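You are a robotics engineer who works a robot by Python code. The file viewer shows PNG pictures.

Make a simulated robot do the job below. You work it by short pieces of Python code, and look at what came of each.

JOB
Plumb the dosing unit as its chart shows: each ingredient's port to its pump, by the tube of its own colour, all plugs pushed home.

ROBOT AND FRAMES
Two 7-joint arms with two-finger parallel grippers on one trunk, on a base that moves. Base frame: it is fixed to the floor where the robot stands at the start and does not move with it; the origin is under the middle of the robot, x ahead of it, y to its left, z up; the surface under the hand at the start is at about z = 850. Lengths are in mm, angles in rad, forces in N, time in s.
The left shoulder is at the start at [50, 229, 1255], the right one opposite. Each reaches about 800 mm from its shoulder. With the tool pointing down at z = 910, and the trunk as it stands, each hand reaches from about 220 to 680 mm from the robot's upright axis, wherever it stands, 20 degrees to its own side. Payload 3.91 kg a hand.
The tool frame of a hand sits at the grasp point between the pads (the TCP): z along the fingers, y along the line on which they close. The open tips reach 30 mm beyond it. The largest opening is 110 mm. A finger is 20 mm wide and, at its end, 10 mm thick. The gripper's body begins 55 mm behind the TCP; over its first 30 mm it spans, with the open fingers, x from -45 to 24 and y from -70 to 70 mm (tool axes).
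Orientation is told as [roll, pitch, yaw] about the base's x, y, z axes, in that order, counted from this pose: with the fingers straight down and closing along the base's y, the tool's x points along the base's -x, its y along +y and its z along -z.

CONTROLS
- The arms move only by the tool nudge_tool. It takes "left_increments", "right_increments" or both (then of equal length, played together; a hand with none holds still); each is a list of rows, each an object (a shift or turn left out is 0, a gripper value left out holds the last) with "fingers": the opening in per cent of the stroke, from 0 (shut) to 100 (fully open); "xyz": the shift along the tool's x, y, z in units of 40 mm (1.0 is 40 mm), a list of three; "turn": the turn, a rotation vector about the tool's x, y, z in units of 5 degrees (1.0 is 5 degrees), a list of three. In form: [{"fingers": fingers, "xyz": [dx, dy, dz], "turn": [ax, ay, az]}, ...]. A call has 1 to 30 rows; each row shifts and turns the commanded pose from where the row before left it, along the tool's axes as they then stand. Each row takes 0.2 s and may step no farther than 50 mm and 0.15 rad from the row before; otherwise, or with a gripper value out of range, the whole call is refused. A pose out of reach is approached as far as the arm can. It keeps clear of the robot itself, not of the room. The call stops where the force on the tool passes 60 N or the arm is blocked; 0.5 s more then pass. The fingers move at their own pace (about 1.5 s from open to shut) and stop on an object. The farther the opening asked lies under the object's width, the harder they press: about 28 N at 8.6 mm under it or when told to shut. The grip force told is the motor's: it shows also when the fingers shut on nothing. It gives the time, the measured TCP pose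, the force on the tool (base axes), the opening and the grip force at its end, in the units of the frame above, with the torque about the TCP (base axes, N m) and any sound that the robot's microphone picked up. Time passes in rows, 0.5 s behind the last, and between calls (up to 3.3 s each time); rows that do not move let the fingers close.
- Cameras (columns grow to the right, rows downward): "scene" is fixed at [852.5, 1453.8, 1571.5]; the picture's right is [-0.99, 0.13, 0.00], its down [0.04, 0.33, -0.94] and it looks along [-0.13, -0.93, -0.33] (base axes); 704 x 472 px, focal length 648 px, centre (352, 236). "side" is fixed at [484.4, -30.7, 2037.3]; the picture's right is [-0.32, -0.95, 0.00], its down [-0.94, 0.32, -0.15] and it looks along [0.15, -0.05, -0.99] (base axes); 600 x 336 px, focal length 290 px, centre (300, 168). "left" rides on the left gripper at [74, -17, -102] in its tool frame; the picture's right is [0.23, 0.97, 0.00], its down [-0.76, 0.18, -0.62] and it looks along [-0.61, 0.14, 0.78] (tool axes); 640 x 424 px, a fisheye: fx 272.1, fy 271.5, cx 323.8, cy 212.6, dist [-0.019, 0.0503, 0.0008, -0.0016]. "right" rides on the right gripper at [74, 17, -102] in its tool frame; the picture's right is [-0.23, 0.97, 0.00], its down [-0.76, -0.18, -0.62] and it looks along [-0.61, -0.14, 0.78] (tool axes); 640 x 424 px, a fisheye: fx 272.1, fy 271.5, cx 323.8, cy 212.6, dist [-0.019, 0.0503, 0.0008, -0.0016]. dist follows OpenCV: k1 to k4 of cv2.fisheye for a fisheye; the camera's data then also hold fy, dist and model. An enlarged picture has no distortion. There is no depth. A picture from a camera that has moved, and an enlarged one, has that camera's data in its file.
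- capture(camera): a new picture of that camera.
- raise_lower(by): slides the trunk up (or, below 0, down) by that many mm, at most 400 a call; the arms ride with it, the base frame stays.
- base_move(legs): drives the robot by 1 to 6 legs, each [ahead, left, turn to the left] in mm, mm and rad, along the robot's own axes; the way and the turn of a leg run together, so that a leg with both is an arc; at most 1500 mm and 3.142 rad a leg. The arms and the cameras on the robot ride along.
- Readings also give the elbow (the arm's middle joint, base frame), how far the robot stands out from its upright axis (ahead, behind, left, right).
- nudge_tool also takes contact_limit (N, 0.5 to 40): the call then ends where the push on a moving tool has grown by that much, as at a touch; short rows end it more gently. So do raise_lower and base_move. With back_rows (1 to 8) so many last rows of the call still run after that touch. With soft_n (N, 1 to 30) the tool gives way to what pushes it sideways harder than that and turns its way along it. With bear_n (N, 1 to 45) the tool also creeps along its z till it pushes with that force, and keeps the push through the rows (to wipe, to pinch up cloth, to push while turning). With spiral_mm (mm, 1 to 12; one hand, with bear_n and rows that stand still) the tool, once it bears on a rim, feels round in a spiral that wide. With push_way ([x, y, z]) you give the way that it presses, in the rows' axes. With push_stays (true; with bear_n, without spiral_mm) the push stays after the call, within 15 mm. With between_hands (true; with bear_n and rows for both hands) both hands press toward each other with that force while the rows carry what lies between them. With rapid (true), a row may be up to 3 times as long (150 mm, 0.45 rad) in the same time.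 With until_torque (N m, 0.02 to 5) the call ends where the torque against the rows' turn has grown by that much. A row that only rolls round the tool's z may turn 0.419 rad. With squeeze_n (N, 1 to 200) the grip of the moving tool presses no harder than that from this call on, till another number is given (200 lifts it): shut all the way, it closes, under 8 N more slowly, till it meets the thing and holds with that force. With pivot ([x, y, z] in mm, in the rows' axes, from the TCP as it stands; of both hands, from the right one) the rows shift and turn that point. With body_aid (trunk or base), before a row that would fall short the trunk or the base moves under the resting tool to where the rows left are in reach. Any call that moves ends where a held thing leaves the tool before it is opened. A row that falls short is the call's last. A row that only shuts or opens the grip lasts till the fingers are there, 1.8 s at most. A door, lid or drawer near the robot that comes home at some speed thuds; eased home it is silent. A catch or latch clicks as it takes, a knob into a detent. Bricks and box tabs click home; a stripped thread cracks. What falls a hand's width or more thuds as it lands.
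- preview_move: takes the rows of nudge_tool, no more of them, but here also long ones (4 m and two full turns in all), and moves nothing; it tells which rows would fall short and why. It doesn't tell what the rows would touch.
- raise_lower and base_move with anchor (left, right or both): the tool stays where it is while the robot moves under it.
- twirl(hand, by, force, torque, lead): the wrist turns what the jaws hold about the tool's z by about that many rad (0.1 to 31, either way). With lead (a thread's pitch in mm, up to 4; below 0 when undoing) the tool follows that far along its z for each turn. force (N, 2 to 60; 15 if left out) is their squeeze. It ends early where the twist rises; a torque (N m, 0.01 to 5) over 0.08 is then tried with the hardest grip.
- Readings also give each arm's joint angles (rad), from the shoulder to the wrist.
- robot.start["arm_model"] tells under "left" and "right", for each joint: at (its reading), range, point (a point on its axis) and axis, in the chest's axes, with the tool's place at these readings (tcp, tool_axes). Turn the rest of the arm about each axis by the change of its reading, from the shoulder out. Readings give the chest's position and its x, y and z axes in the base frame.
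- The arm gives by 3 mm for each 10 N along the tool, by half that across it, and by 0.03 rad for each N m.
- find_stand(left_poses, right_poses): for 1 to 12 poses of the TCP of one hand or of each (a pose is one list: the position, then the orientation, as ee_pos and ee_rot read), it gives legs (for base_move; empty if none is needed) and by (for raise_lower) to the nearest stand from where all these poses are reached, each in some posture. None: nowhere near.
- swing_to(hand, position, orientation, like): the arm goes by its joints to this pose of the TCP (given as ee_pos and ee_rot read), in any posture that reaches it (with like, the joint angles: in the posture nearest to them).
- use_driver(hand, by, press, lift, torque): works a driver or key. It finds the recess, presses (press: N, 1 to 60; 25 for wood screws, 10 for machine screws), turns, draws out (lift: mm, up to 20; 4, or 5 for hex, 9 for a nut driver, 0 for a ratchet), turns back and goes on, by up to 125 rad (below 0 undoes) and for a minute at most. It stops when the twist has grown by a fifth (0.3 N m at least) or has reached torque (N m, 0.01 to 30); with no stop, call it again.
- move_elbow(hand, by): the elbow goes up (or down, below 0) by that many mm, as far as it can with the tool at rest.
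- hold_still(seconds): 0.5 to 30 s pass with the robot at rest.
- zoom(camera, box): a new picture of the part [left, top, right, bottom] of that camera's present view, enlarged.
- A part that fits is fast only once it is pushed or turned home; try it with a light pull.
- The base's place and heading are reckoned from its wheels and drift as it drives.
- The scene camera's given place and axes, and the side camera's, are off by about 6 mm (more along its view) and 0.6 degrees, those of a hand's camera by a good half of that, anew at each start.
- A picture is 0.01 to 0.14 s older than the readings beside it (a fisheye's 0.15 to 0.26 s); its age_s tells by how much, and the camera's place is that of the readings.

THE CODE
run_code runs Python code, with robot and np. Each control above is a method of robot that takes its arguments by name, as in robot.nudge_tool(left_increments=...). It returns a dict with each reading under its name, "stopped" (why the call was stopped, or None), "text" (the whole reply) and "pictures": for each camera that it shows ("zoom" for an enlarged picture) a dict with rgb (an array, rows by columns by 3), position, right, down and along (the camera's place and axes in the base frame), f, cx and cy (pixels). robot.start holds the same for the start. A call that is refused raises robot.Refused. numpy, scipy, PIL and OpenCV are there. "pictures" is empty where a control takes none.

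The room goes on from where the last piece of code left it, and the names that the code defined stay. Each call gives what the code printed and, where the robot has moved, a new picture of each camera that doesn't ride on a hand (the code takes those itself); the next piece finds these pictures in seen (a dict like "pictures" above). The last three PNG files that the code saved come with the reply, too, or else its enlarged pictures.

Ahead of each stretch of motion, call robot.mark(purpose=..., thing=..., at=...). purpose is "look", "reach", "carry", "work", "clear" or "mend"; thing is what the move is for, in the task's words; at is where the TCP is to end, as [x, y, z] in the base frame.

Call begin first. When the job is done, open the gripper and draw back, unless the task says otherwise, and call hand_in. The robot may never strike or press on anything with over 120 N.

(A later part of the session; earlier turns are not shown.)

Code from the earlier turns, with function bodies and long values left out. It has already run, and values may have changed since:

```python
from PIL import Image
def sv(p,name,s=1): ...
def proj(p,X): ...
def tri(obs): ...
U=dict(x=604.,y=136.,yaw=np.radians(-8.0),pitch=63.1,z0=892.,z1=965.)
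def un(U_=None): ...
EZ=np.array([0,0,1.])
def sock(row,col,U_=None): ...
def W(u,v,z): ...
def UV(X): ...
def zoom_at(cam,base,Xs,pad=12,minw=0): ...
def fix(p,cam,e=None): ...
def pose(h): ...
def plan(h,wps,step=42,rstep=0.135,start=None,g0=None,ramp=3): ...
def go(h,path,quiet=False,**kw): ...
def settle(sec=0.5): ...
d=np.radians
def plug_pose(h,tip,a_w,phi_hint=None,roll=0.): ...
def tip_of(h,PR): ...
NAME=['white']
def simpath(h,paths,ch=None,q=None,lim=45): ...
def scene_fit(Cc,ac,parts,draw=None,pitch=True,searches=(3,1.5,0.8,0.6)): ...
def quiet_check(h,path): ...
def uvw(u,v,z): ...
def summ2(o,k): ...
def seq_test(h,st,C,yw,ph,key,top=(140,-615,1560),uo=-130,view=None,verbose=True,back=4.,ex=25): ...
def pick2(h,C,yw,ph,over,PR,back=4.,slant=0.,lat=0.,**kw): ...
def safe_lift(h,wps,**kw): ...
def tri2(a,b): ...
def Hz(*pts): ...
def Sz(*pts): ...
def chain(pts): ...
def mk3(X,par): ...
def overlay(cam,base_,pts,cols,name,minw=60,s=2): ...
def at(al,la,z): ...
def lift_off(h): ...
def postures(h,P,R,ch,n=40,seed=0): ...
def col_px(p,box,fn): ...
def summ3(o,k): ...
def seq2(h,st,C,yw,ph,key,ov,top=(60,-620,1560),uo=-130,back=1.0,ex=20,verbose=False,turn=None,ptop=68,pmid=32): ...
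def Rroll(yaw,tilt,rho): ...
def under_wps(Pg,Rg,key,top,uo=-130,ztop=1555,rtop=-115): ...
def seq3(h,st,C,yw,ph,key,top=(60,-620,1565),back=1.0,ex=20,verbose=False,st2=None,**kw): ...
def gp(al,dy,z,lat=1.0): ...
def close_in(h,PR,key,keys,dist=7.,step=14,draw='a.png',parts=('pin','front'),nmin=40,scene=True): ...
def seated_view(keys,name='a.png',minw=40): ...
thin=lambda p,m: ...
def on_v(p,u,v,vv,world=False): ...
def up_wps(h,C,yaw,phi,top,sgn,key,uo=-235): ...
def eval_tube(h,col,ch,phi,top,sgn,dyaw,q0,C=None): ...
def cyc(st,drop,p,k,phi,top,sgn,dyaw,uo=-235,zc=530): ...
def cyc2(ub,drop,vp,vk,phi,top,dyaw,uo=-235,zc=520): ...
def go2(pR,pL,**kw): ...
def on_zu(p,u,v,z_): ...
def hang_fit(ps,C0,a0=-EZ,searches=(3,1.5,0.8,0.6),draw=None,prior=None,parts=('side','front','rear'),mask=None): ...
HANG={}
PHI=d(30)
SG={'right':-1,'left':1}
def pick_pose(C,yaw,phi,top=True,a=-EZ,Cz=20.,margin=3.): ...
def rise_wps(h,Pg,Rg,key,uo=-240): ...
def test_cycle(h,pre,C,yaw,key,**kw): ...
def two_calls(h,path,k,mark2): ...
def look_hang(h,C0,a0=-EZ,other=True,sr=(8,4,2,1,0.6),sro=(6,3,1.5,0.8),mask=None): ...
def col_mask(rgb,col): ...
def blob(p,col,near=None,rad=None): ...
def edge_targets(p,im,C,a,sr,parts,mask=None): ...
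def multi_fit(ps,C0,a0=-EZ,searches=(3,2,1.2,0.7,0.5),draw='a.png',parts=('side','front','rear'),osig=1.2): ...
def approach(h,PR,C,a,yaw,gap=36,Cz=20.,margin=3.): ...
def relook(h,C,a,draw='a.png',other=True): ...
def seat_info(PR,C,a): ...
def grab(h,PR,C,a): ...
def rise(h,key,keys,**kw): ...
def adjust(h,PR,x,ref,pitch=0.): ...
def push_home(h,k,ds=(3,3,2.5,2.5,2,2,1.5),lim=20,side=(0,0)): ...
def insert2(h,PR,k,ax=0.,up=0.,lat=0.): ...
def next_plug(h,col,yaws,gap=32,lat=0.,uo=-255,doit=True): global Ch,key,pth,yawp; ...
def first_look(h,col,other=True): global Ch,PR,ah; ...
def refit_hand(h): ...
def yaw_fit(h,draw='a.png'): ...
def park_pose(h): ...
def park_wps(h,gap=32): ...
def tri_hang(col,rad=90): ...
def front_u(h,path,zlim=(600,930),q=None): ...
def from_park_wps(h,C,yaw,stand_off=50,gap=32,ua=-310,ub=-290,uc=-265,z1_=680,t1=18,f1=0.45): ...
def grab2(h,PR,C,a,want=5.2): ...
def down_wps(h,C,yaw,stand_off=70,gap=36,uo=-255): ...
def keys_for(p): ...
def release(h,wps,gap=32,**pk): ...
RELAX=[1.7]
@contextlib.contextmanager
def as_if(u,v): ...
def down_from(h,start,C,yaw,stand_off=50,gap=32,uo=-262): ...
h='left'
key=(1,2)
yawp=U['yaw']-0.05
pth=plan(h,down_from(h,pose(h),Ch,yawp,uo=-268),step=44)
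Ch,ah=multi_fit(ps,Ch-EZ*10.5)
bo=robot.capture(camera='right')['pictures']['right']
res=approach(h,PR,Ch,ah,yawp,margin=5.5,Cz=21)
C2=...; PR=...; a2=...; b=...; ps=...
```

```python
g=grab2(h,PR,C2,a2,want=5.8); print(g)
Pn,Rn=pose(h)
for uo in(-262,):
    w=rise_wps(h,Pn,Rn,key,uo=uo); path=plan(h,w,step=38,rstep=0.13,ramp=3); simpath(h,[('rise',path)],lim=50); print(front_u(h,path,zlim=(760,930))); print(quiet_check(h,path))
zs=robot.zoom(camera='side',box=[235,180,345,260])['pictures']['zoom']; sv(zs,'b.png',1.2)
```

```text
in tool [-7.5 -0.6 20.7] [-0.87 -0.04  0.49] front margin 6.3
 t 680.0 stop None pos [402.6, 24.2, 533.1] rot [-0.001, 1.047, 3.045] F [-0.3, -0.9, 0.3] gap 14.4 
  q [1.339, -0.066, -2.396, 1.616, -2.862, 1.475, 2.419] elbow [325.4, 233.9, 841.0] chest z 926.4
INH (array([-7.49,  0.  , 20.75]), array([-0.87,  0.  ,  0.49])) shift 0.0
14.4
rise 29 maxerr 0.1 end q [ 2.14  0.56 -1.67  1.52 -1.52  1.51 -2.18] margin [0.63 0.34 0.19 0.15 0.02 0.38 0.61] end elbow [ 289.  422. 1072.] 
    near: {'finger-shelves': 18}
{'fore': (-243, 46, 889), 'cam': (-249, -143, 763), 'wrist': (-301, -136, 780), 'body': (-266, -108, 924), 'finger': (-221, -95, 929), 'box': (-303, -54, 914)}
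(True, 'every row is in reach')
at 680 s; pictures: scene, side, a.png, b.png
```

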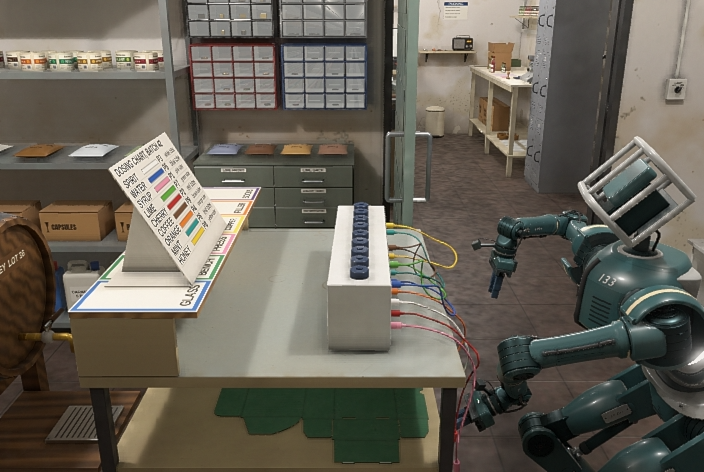

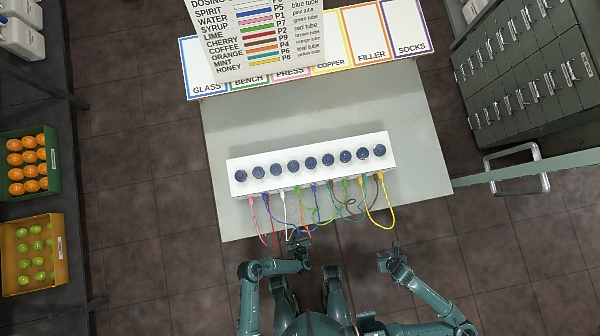

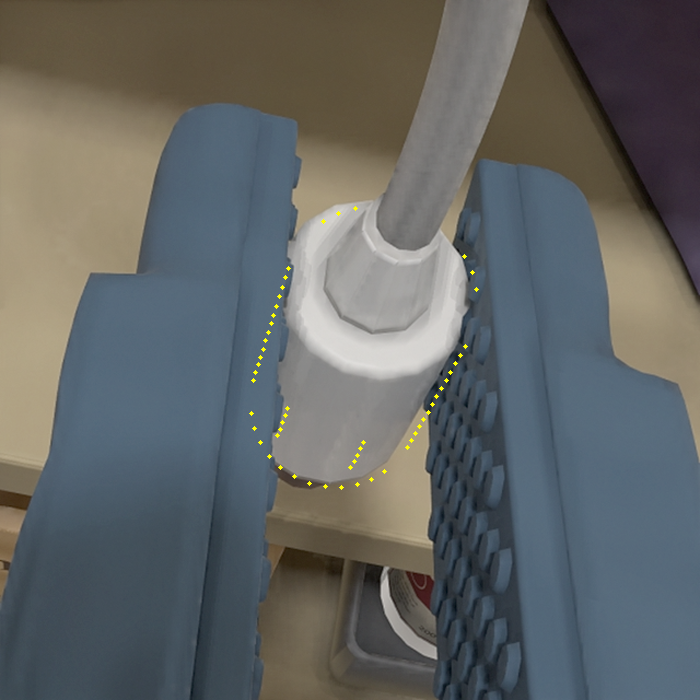

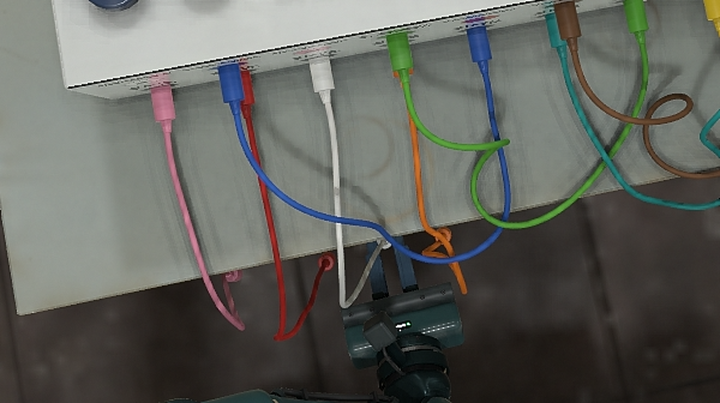

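```python
ringkeys=[(1,1),(1,2),(1,3),(1,4),(0,1),(0,2),(0,3),(0,4)]
PR=rise(h,key,ringkeys,uo=-258)
if PR is not None:
    tp,aw=tip_of(h,PR); x=scene_fit(tp-28*aw,aw,('pin','front'),draw='a.png',pitch=False,searches=(4,2,1,0.6))
```

```text
rise 29 maxerr 0.1 end q [ 2.14  0.56 -1.67  1.52 -1.52  1.51 -2.18] margin [0.64 0.34 0.19 0.16 0.02 0.38 0.61] end elbow [ 289.  422. 1072.] 
    near: {'finger-shelves': 18}
preview 30 rows: every row is in reach
 t 686.3 stop None pos [518.2, 153.8, 982.4] rot [0.001, -0.509, -0.147] F [-0.4, -0.1, -1.0] gap 14.5 
  q [2.208, 0.548, -1.765, 1.513, -1.454, 1.452, -2.194] elbow [278.9, 419.5, 1088.4] chest z 924.2
  err [ 0.76  1.92 -0.09] [1.  0.6 0.7]
left (1, 1) [-0.4 -0.1] n25 REJ; (1, 2) [ 0.1 -0. ] n57; (1, 3) [ 0. -0.] n72; (1, 4) [ 0. -0.] n58; (0, 1) [-0.  0.] n44; (0, 2) [0. 0.] n59; (0, 3) [-0.1 -0. ] n49; (0, 4) [-0. -0.] n57
  U x,y,yaw 601.2 139.2 -0.1471 z0 891.9 e [ 0.93 -1.12  0.11  1.33  0.28  0.41]
tip-socket (in,left,up) [-40.16   3.39   2.41] axis yaw,pitch deg [0.15 0.02]
tip-socket (in,left,up) [-39.67   2.82   2.52] axis yaw,pitch deg [ 0.15 -0.04]
scene fit up,axial [-1.27 -2.66] pitch deg -5.5 10 16
scene fit up,axial [-1.23 -2.26] pitch deg -0.0 11 16
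at 687 s; pictures: scene, side, c.png, b.png, a.png
```

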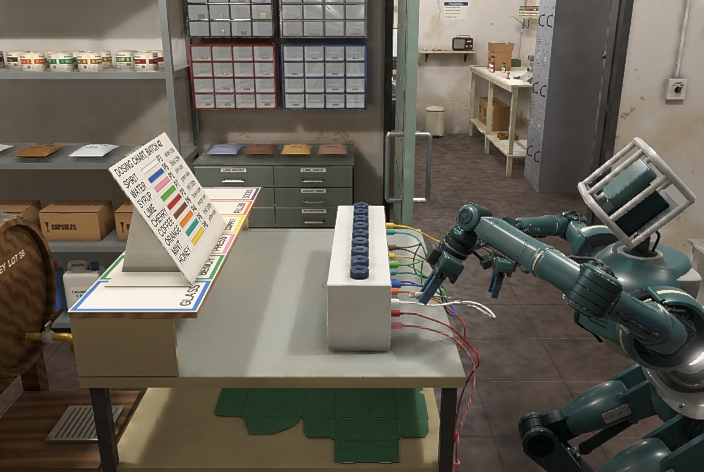

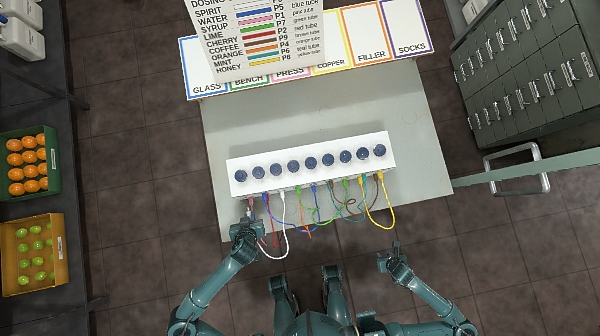

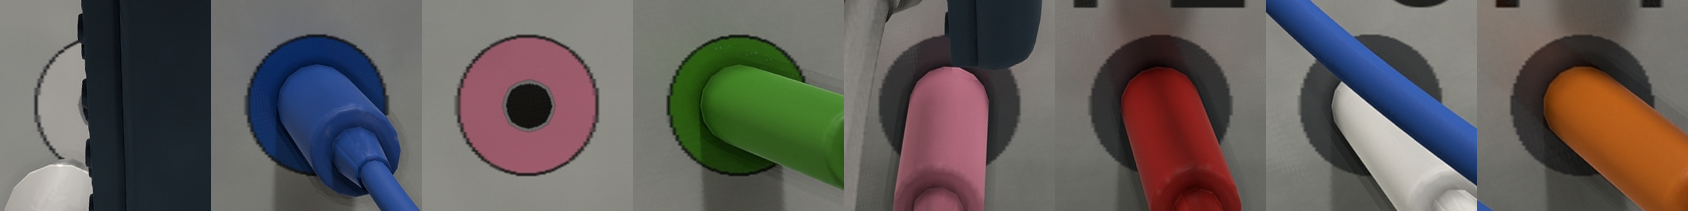

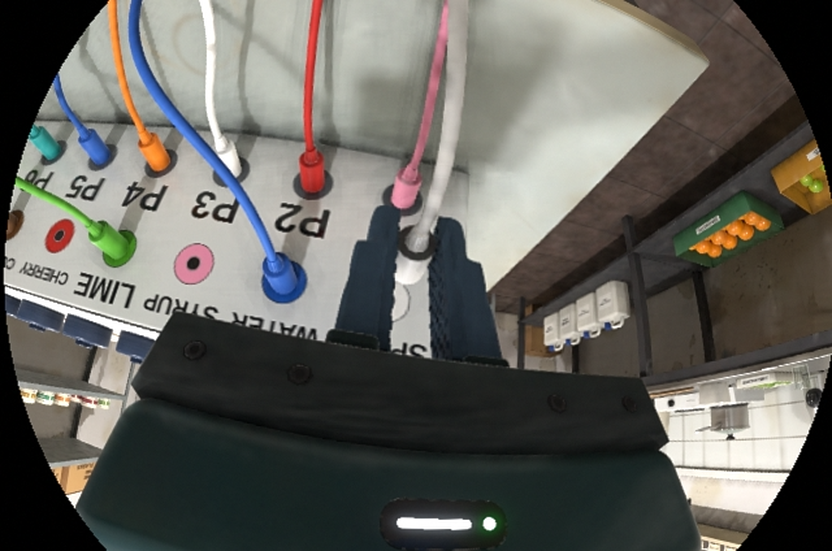

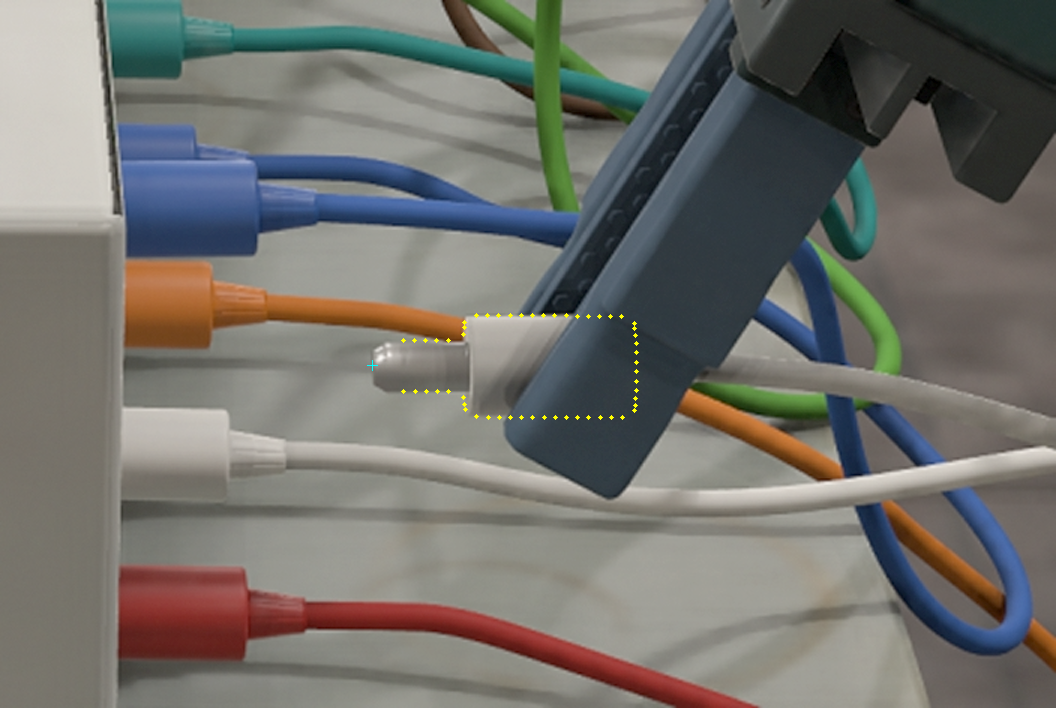

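```python
adjust(h,PR,[-1.3,-2.9],[-1.2,-1.45])
PR=close_in(h,PR,key,ringkeys)
```

```text
INH (array([-7.44, -0.  , 20.84]), array([-0.87, -0.  ,  0.49]))
INH [-6.18 -0.   20.13] front margin 4.8
 t 688.1 stop None pos [553.7, 146.3, 978.8] rot [0.001, -0.509, -0.145] F [0.5, 0.1, -0.7] gap 14.5 
  q [2.155, 0.476, -1.766, 1.351, -1.471, 1.429, -2.279] elbow [294.7, 397.4, 1077.3] chest z 924.1
left (1, 1) [-0.3 -0.1] n28 REJ; (1, 2) [ 0. -0.] n56; (1, 3) [0. 0.] n72; (1, 4) [0.1 0. ] n57; (0, 1) [-0. -0.] n45; (0, 2) [ 0. -0.] n58; (0, 3) [-0.1  0. ] n49; (0, 4) [-0.1 -0. ] n55
  U x,y,yaw 601.3 139.3 -0.1472 z0 891.9 e [-0.18 -0.54  0.03  1.   -0.02 -0.66]
tip-socket (in,left,up) [-5.35  1.25 -1.13] axis yaw,pitch deg [0.11 0.09]
tip-socket (in,left,up) [-4.94 -0.09 -1.  ] axis yaw,pitch deg [ 0.16 -0.04]
  clearance {'finger-unit': 24}
scene fit up,axial [-0.23  0.37] pitch deg -0.0 7 16
at 689 s; pictures: scene, side, a.png, b.png
```

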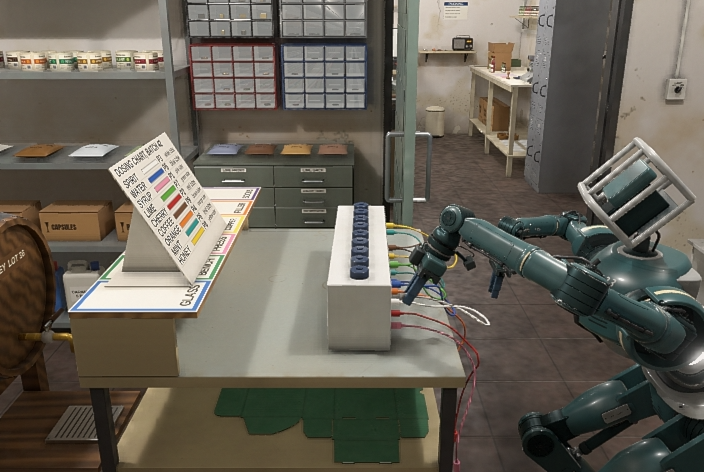

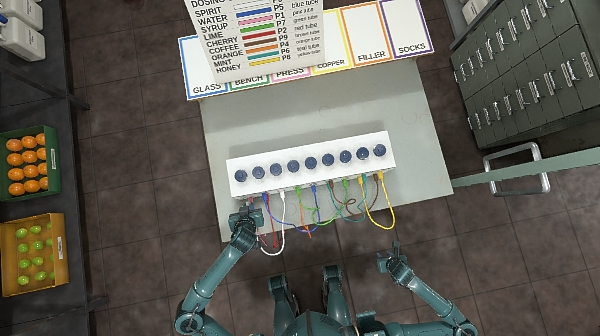

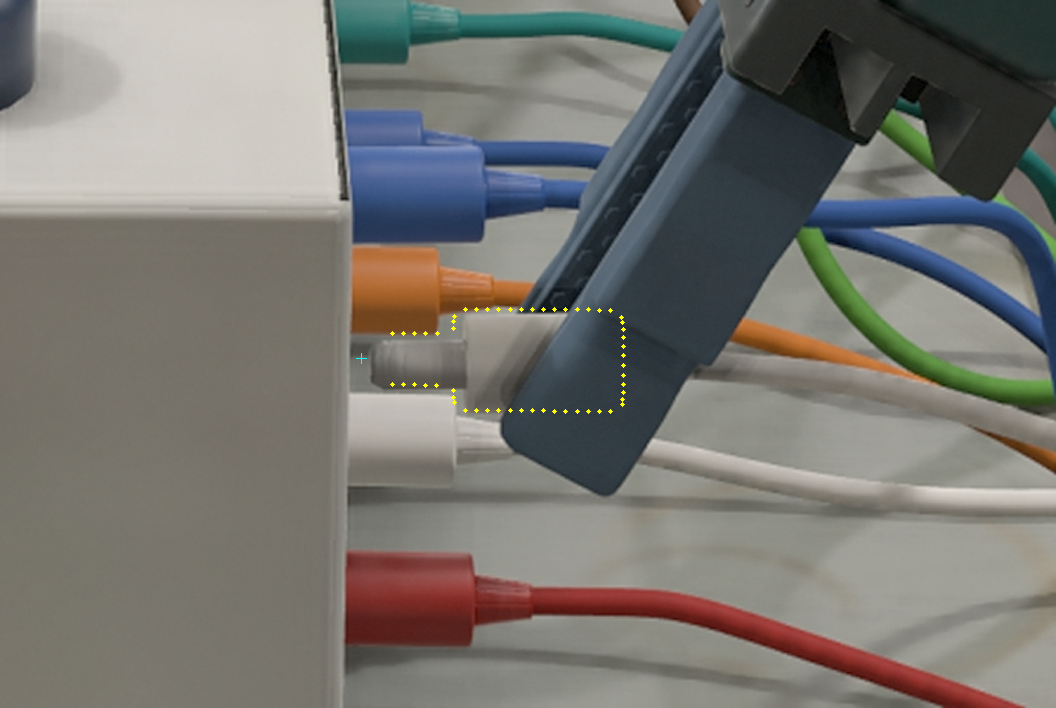

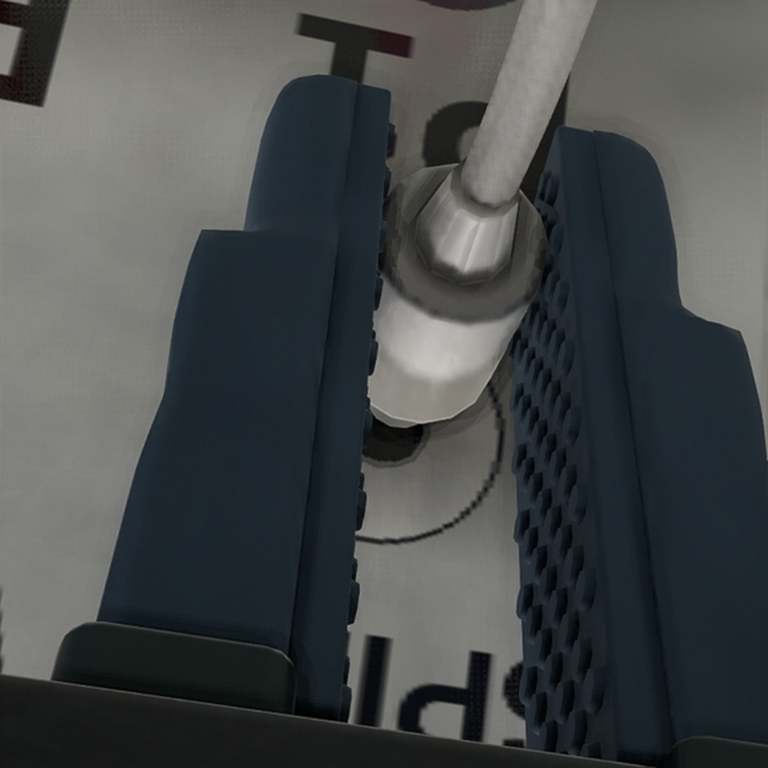

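```python
ok=insert2(h,PR,key,lat=0.,ax=0.); print(ok); seated_view([(1,1),(1,2),(0,3)],'c.png',minw=60)
b=robot.capture(camera=h)['pictures'][h]; sv(b,'b.png',1.3)
```

```text
feel: stop False F [-5.55  3.32 -0.5 ] depth 4.2
tip-socket (in,left,up) [ 4.6  -1.45 -0.67] axis yaw,pitch deg [ 0.07 -0.27]
  push F [-22.98   5.69  -2.4 ] stop False ['heard: snap']
tip-socket (in,left,up) [14.57 -1.    0.01] axis yaw,pitch deg [ 0.07 -0.96]
  pull F [2.27 3.07 1.1 ] []
tip-socket (in,left,up) [15.56 -1.82  0.09] axis yaw,pitch deg [0.1  0.07]
True
at 692 s; pictures: scene, side, c.png, b.png
```

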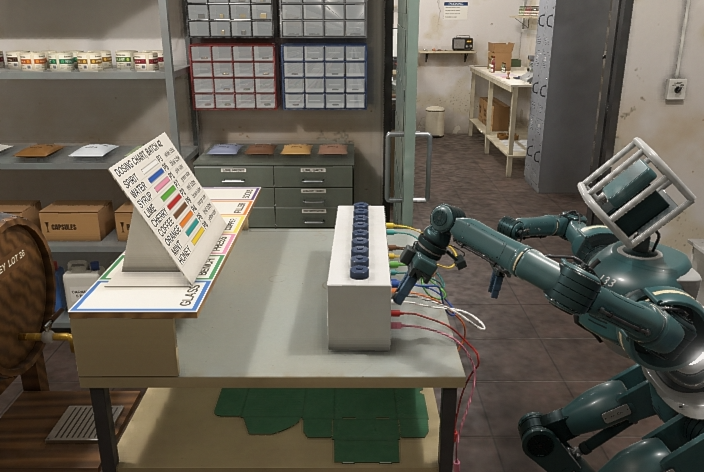

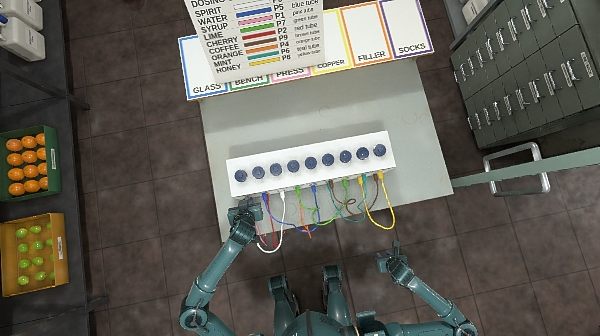

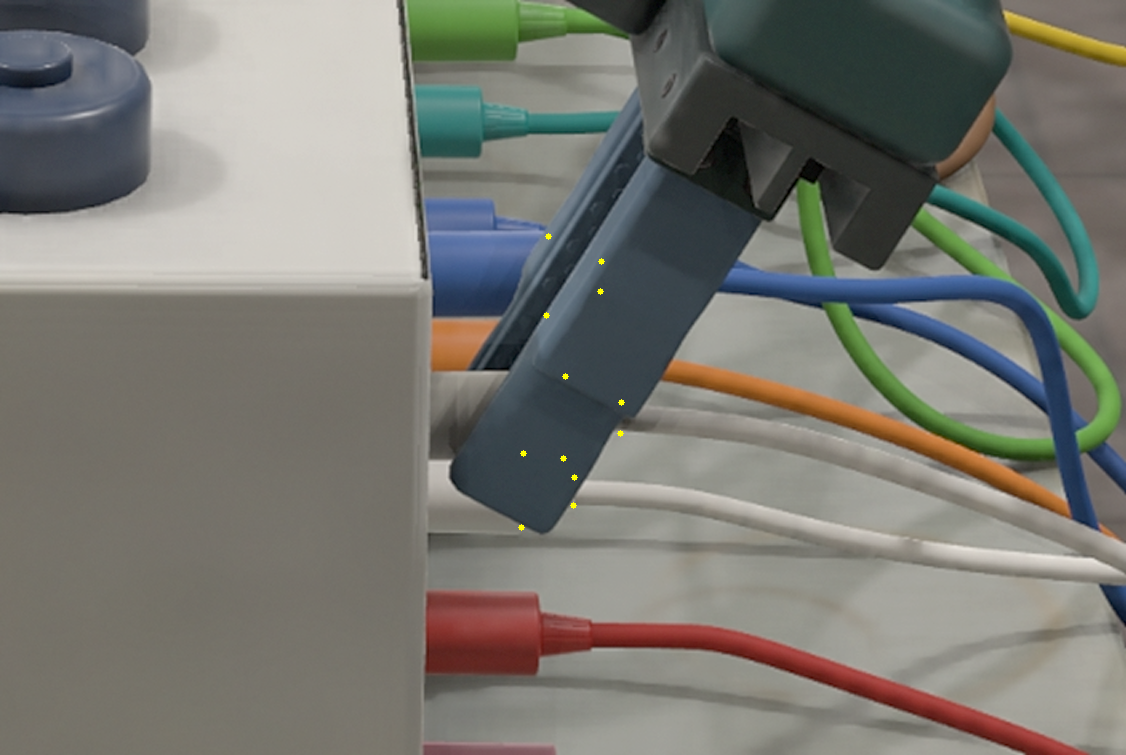

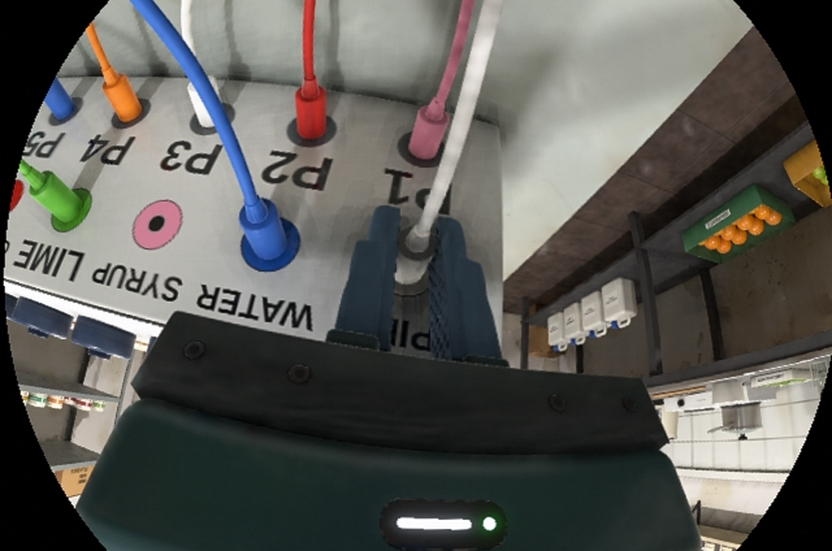

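```python
pthL=release('left',park_wps('left'),gap=32,step=44)
simpath('left',[('park',pthL)],lim=60); ok,tx=quiet_check('left',pthL); print(tx)
if ok:
    robot.mark(purpose='clear',thing='white plug in its port',at=[float(v) for v in pthL[-1][0]])
    r=go('left',pthL); print([l for l in r['text'].split('\n') if 'heard' in l])
    seated_view([(1,1),(1,2),(0,3)],'c.png',minw=60)
    zs=robot.zoom(camera='side',box=[235,160,405,270])['pictures']['zoom']; sv(zs,'b.png',1.5)
```

```text
park 29 maxerr 0.0 end q [ 1.29  1.76 -1.17  2.43 -1.54  1.48  0.68] margin [0.65 0.81 0.85 0.05 1.32 0.27 0.66] end elbow [ 46. 620. 943.] 
    near: {'finger-unit': 3, 'body-unit': 43, 'box-unit': 44}
every row is in reach
 t 699.0 stop None pos [292.7, 404.5, 772.1] rot [0.007, 0.168, 2.987] F [-1.1, 0.3, 0.1] gap 31.5 
  q [2.314, 1.778, -2.087, 2.438, -1.599, 1.682, 0.681] elbow [56.8, 616.4, 886.3] chest z 924.5
  err [-1.75 -1.07 -0.1 ] [-1.   6.2 -2.3]
[]
at 699 s; pictures: scene, side, c.png, b.png
```

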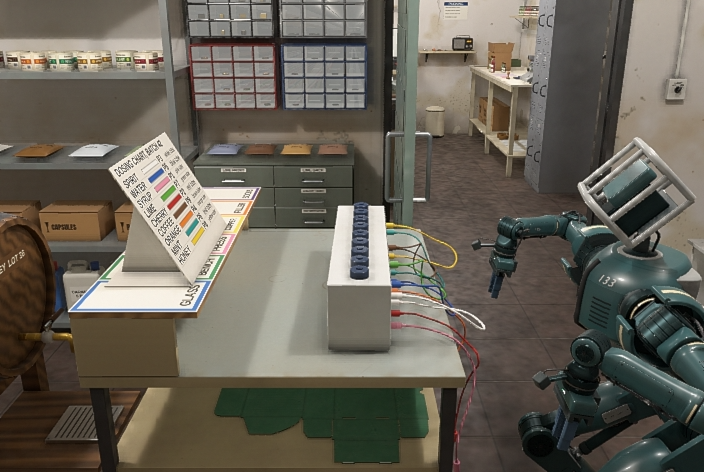

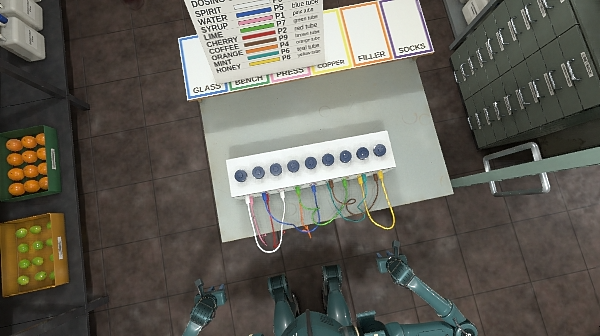

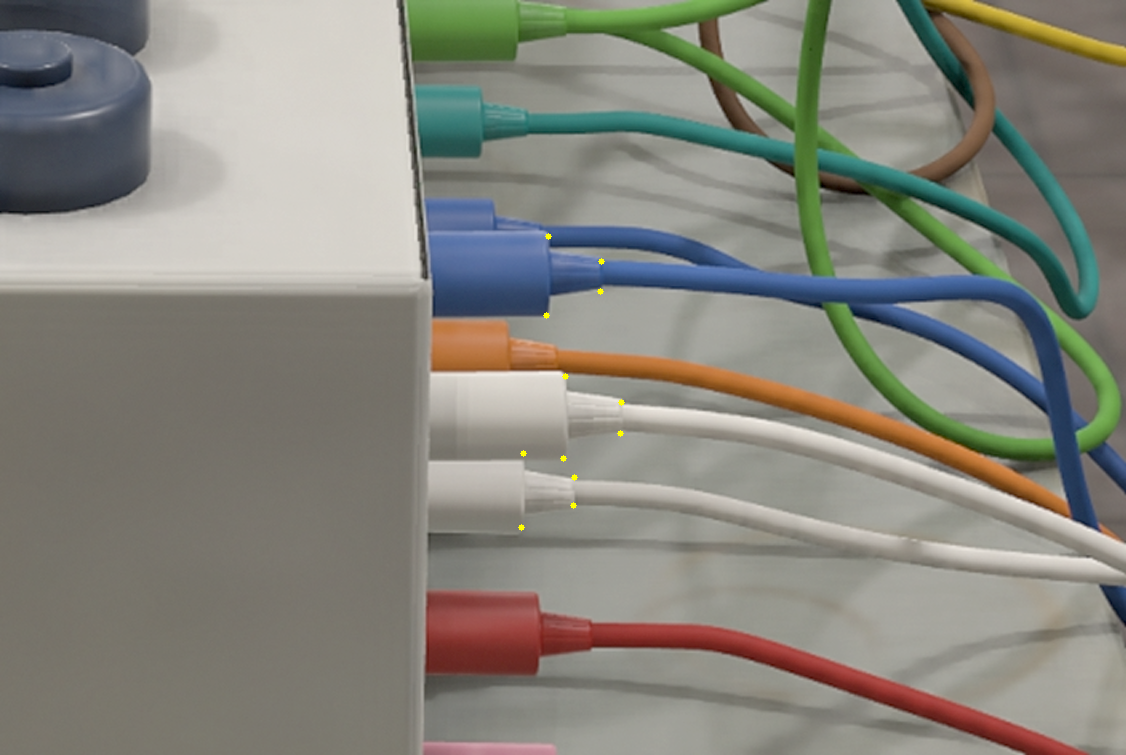

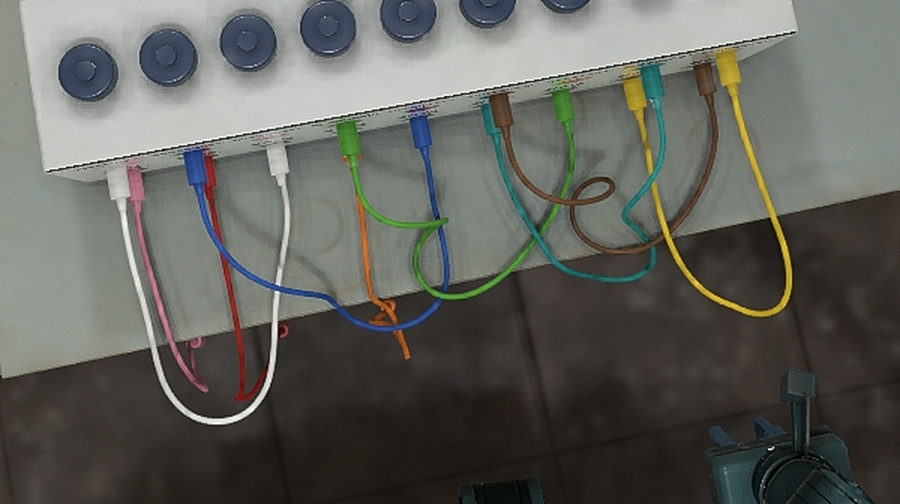

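```python
ims=[]
for c_ in('orange','red','pink'):
    C_,im=tri_hang(c_); ims.append(im); 
    HANG[c_]=tuple(UV(C_)-np.array([0,0,2.]))
Image.fromarray(np.vstack(ims)).resize((640,960)).save('a.png')
h='right'; NAME[0]='orange'; key=(1,7); Ch=W(*HANG['orange'])
for dy in(-0.1,-0.2):
  for ua,ub,z1_,t1 in((-338,-305,660,18),(-335,-295,640,22)):
    pth=plan(h,from_park_wps(h,Ch,U['yaw']+dy,ua=ua,ub=ub,z1_=z1_,t1=t1),step=44); print(dy,ua,test_cycle(h,pth,Ch,U['yaw']+dy,key,uo=-255),quiet_check(h,pth)[0]); print(front_u(h,pth,zlim=(760,930)))
```

```text
orange [-169.  -195.6  527.4] [1.1, 1.1]
red [-173.2  -75.5  536.3] [0.7, 0.7]
pink [-168.5   20.7  529.2] [1.2, 1.2]
-0.1 -338 (False, 13, 25, 'right hand would fall short: row 4 (row 4: joint 4 at its end (1 is at the shoulder); short by 21.0 mm and 0.035 rad; another posture of the arm reaches the last pose; wi') False
{'upper': (-227, -387, 872), 'wrist': (-301, -405, 883), 'body': (-315, -318, 771), 'box': (-386, -410, 780), 'cam': (-244, -397, 798), 'finger': (-330, -398, 781), 'fore': (-235, -387, 872), 'elbow': (-219, -387, 872)}
-0.1 -335 (True, 13, 25, 'every row is in reach') True
{'upper': (-227, -386, 871), 'wrist': (-300, -412, 878), 'body': (-314, -331, 763), 'box': (-382, -412, 778), 'cam': (-243, -378, 773), 'finger': (-327, -401, 780), 'fore': (-235, -386, 871), 'elbow': (-219, -386, 871)}
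-0.2 -338 (False, 13, 25, 'right hand would fall short: row 4 (row 4: joint 4 at its end (1 is at the shoulder); short by 33.0 mm and 0.052 rad; another posture of the arm reaches the last pose; wi') False
{'upper': (-229, -418, 883), 'wrist': (-300, -402, 883), 'body': (-313, -315, 771), 'box': (-386, -408, 780), 'cam': (-245, -396, 798), 'finger': (-330, -397, 782), 'fore': (-237, -418, 883), 'elbow': (-221, -418, 883)}
-0.2 -335 (True, 13, 25, 'every row is in reach') True
{'upper': (-231, -422, 874), 'wrist': (-300, -409, 878), 'body': (-313, -328, 762), 'box': (-382, -411, 779), 'cam': (-244, -408, 791), 'finger': (-326, -400, 781), 'fore': (-239, -422, 874), 'elbow': (-223, -422, 874)}
at 699 s; pictures: scene, side, a.png
```

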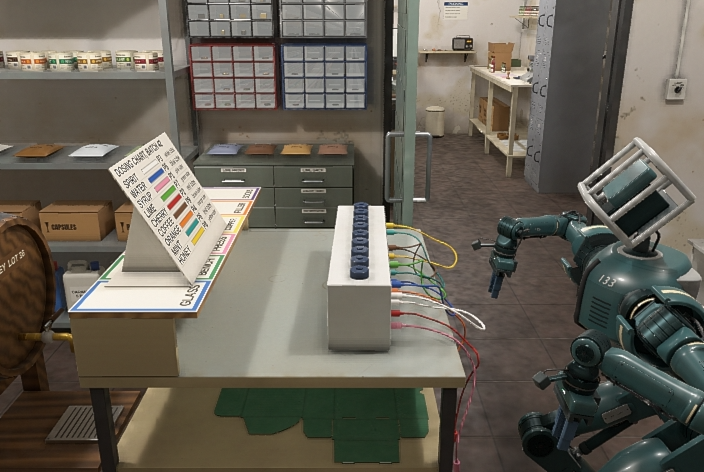

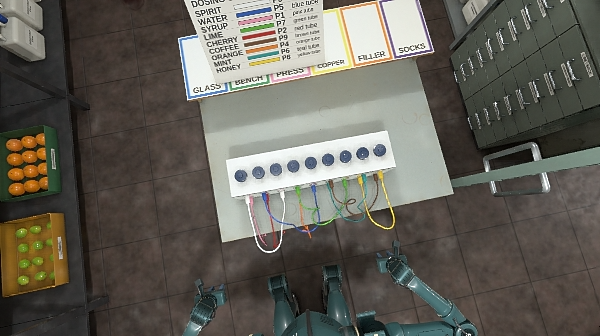

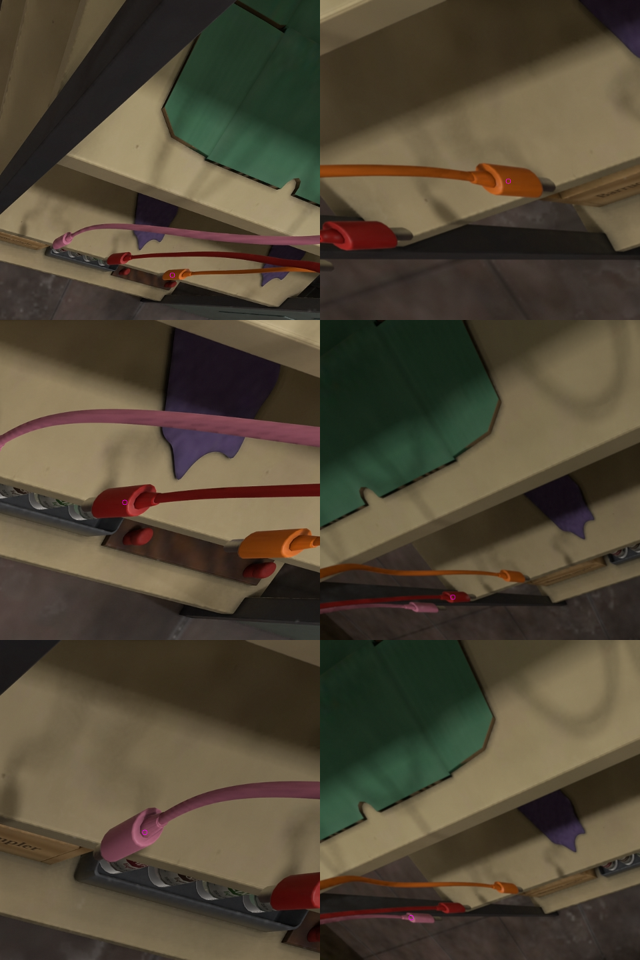

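```python
yawp=U['yaw']-0.12; pth=plan(h,from_park_wps(h,Ch,yawp,ua=-333,ub=-293,z1_=640,t1=22),step=44); ok,tx=quiet_check(h,pth); print(tx)
if ok:
    robot.mark(purpose='reach',thing='orange tube, free plug',at=[float(v) for v in pick_pose(Ch,yawp,PHI)[0]])
    r=go(h,pth)
    if not r['stopped']:
        settle(); first_look(h,'orange')
```

```text
every row is in reach
 t 702.2 stop None pos [342.4, -11.9, 539.8] rot [-0.003, 1.049, 2.87] F [0.5, 0.7, -0.1] gap 32.0 
  q [1.344, -0.01, -2.447, 1.843, -2.862, 1.679, 2.55] elbow [264.8, -168.3, 838.6] chest z 924.3
  err [-0.07  0.27  0.73] [ 1.  -2.1 -1.8]
tri [-171.  -200.5  527.1] [1.1, 1.1] blobs 64 10
hang [-169.8 -201.1  524.9] axis(u,v) [ 1.3 -3.9] other off [ -0.7 -10.2  -2.7]
at 703 s; pictures: scene, side, b.png, a.png
```

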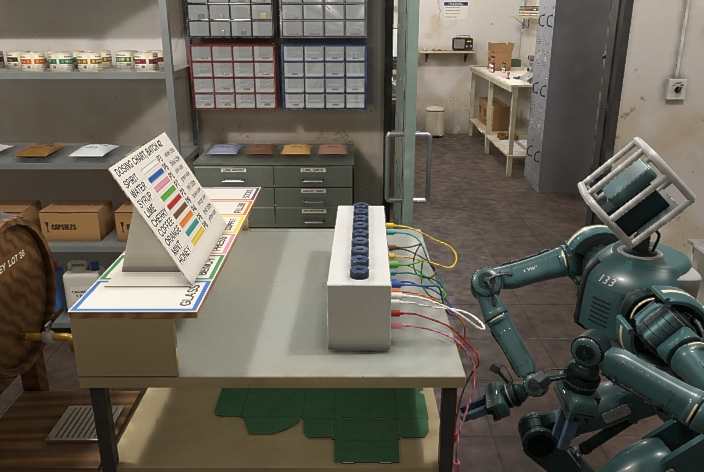

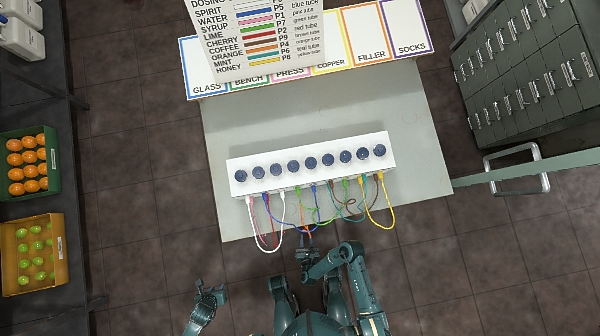

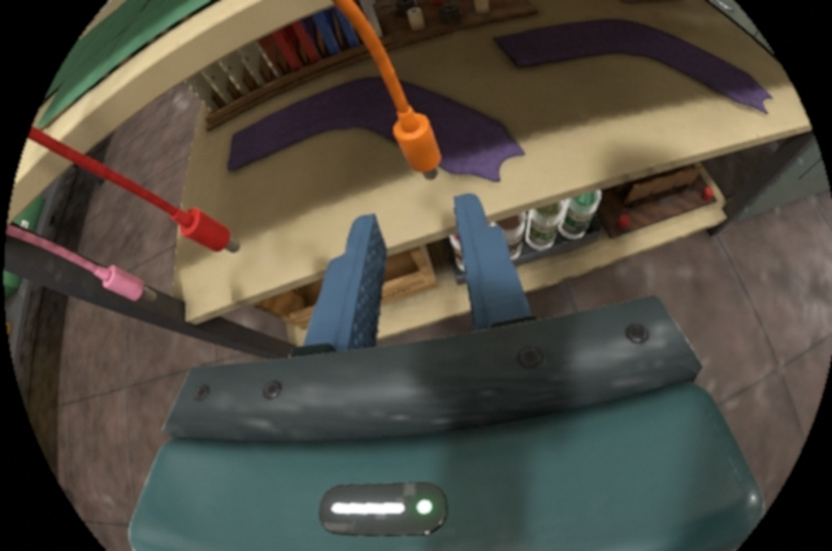

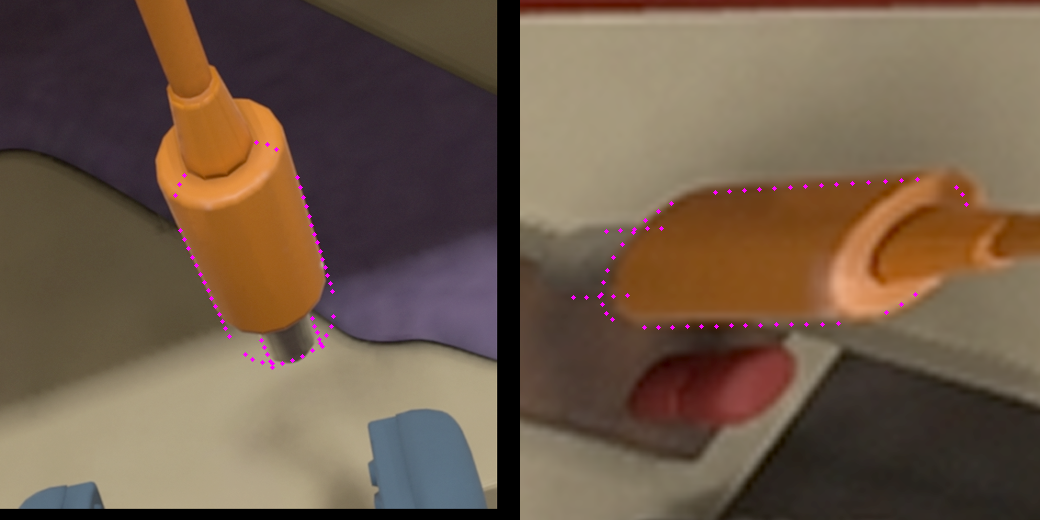

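```python
ps,PR=relook(h,Ch+EZ*7,-EZ)
Ch,ah=multi_fit(ps,Ch+EZ*7.5,searches=(2.5,2,1.2,0.7,0.5))
```

```text
hang [-169.4 -200.6  531.9] axis(u,v) [ 0.4 -3.7] other off [-0.9 -6.8 -5.6]
at 703 s; pictures: a.png
```

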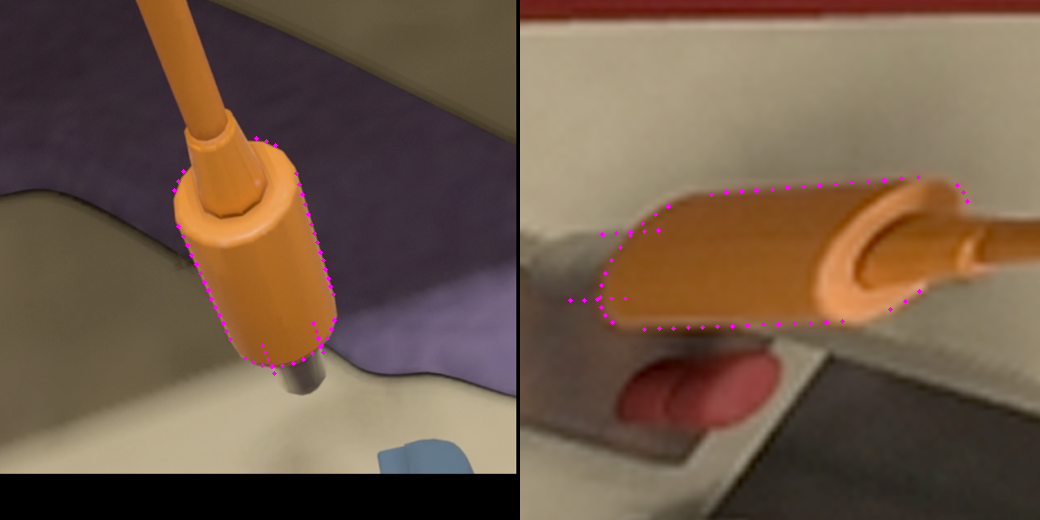

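```python
res=approach(h,PR,Ch,ah,yawp,margin=4.2,Cz=19.5)
if res is not None:
    ps,PR=relook(h,Ch,ah); C2,a2=multi_fit(ps[:1],Ch,ah,searches=(2,1.2,0.7,0.5)); seat_info(PR,C2,a2)
    b=robot.capture(camera=h)['pictures'][h]; sv(b,'b.png',1.3)
```

```text
preview 5 rows: every row is in reach
 t 704.1 stop None pos [390.2, -31.6, 548.8] rot [-0.001, 1.048, 2.872] F [0.4, 0.5, -0.4] gap 32.0 
  q [1.412, 0.054, -2.431, 1.782, -2.864, 1.534, 2.489] elbow [269.6, -193.9, 858.9] chest z 924.2
hang [-169.5 -200.6  530.5] axis(u,v) [ 0.7 -3.8] other off []
in tool [-7.5  0.6 20.8] [-0.85  0.07  0.52] front margin 6.1
at 705 s; pictures: scene, side, a.png, b.png
```

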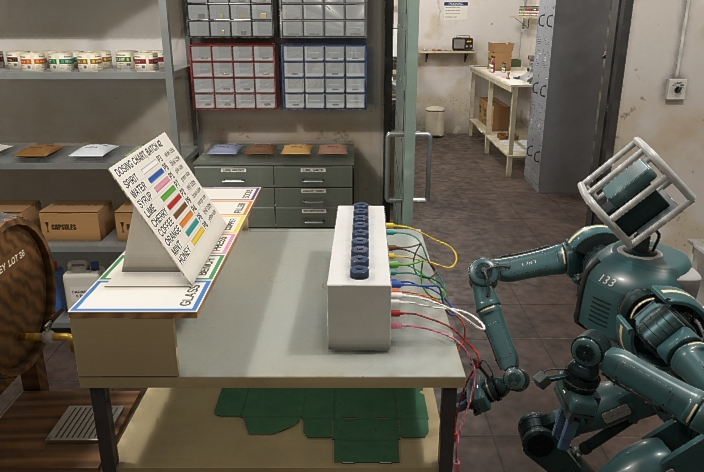

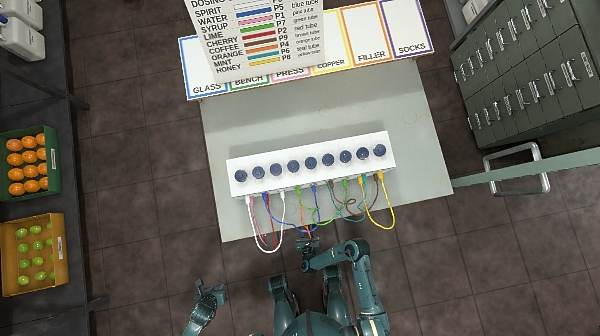

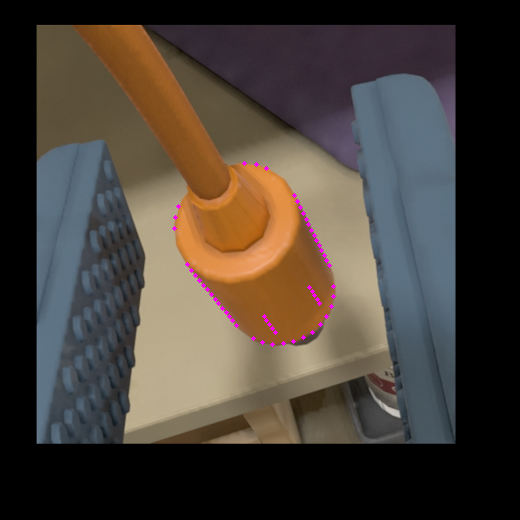

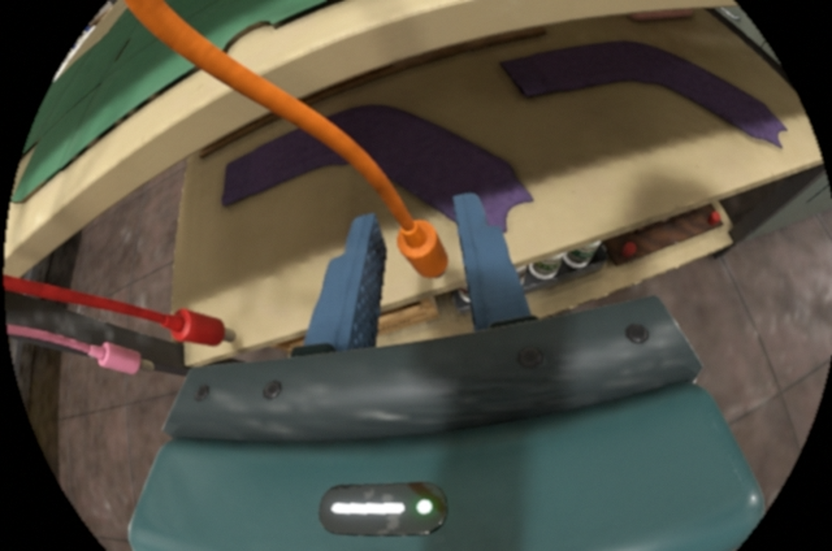

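```python
def rise_wps(h,Pg,Rg,key,uo=-240,dist=32,zhi=1035,uhi=-140,f2=0.15,f3=0.55,z3=975,u3=None):
    y0=U['yaw']; n,t=un(); sg=SG[h]; Pe,Re=plug_pose(h,sock(*key)-dist*n+3*EZ,n); u0,v0,z0=UV(Pg); v1=UV(sock(*key))[1]; dy=np.arctan2(Rg[1,2],Rg[0,2])-y0
    return [(W(u0-38,v0,z0+80),Rroll(y0+dy*0.95,np.pi/2-PHI-d(4),sg*d(8))),(W(uo-10,v0+f2*(v1-v0),790),Rroll(y0+dy*0.65,d(48),sg*d(55))),
            (W(uo+15 if u3 is None else u3,v0+f3*(v1-v0),z3),Rroll(y0+dy*0.3,d(34),sg*d(115))),(W(uhi,v0+0.92*(v1-v0),zhi),Rroll(y0,d(32),sg*d(168))),(Pe,Re)]
g=grab2(h,PR,C2,a2,want=5.8); print(g)
Pn,Rn=pose(h)
w=rise_wps(h,Pn,Rn,key,uo=-250); path=plan(h,w,step=38,rstep=0.13,ramp=3); simpath(h,[('rise',path)],lim=50); print(front_u(h,path,zlim=(760,930))); print(quiet_check(h,path)); print([UV(p[0]+p[1]@np.array([10,0,30.])).round().tolist() for p in path[-9:]])
```

```text
in tool [-7.5  0.6 20.8] [-0.85  0.07  0.52] front margin 6.1
 t 705.7 stop None pos [390.2, -32.0, 548.9] rot [-0.001, 1.048, 2.872] F [0.5, 0.1, 0.7] gap 14.8 
  q [1.412, 0.056, -2.433, 1.784, -2.866, 1.534, 2.489] elbow [269.6, -193.9, 858.9] chest z 924.2
INH (array([-7.45,  0.  , 20.79]), array([-0.86,  0.  ,  0.52])) shift 0.0
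14.8
rise 30 maxerr 0.1 end q [ 2.11  0.78 -1.63  1.56 -1.57  1.51 -2.36] margin [0.65 0.46 0.14 0.04 0.02 0.34 0.53] end elbow [ 141. -374. 1044.] 
    near: {'finger-shelves': 20}
{'upper': (-223, -407, 924), 'fore': (-231, -407, 924), 'elbow': (-215, -407, 924), 'cam': (-251, -199, 777), 'wrist': (-295, -234, 905), 'body': (-254, -241, 914), 'finger': (-208, -280, 918), 'box': (-293, -292, 901)}
(True, 'every row is in reach')
[[-200.0, -318.0, 979.0], [-189.0, -328.0, 988.0], [-175.0, -338.0, 995.0], [-160.0, -347.0, 1001.0], [-144.0, -357.0, 1004.0], [-123.0, -366.0, 1001.0], [-96.0, -373.0, 977.0], [-79.0, -377.0, 960.0], [-70.0, -379.0, 951.0]]
at 706 s; pictures: scene, side, a.png
```

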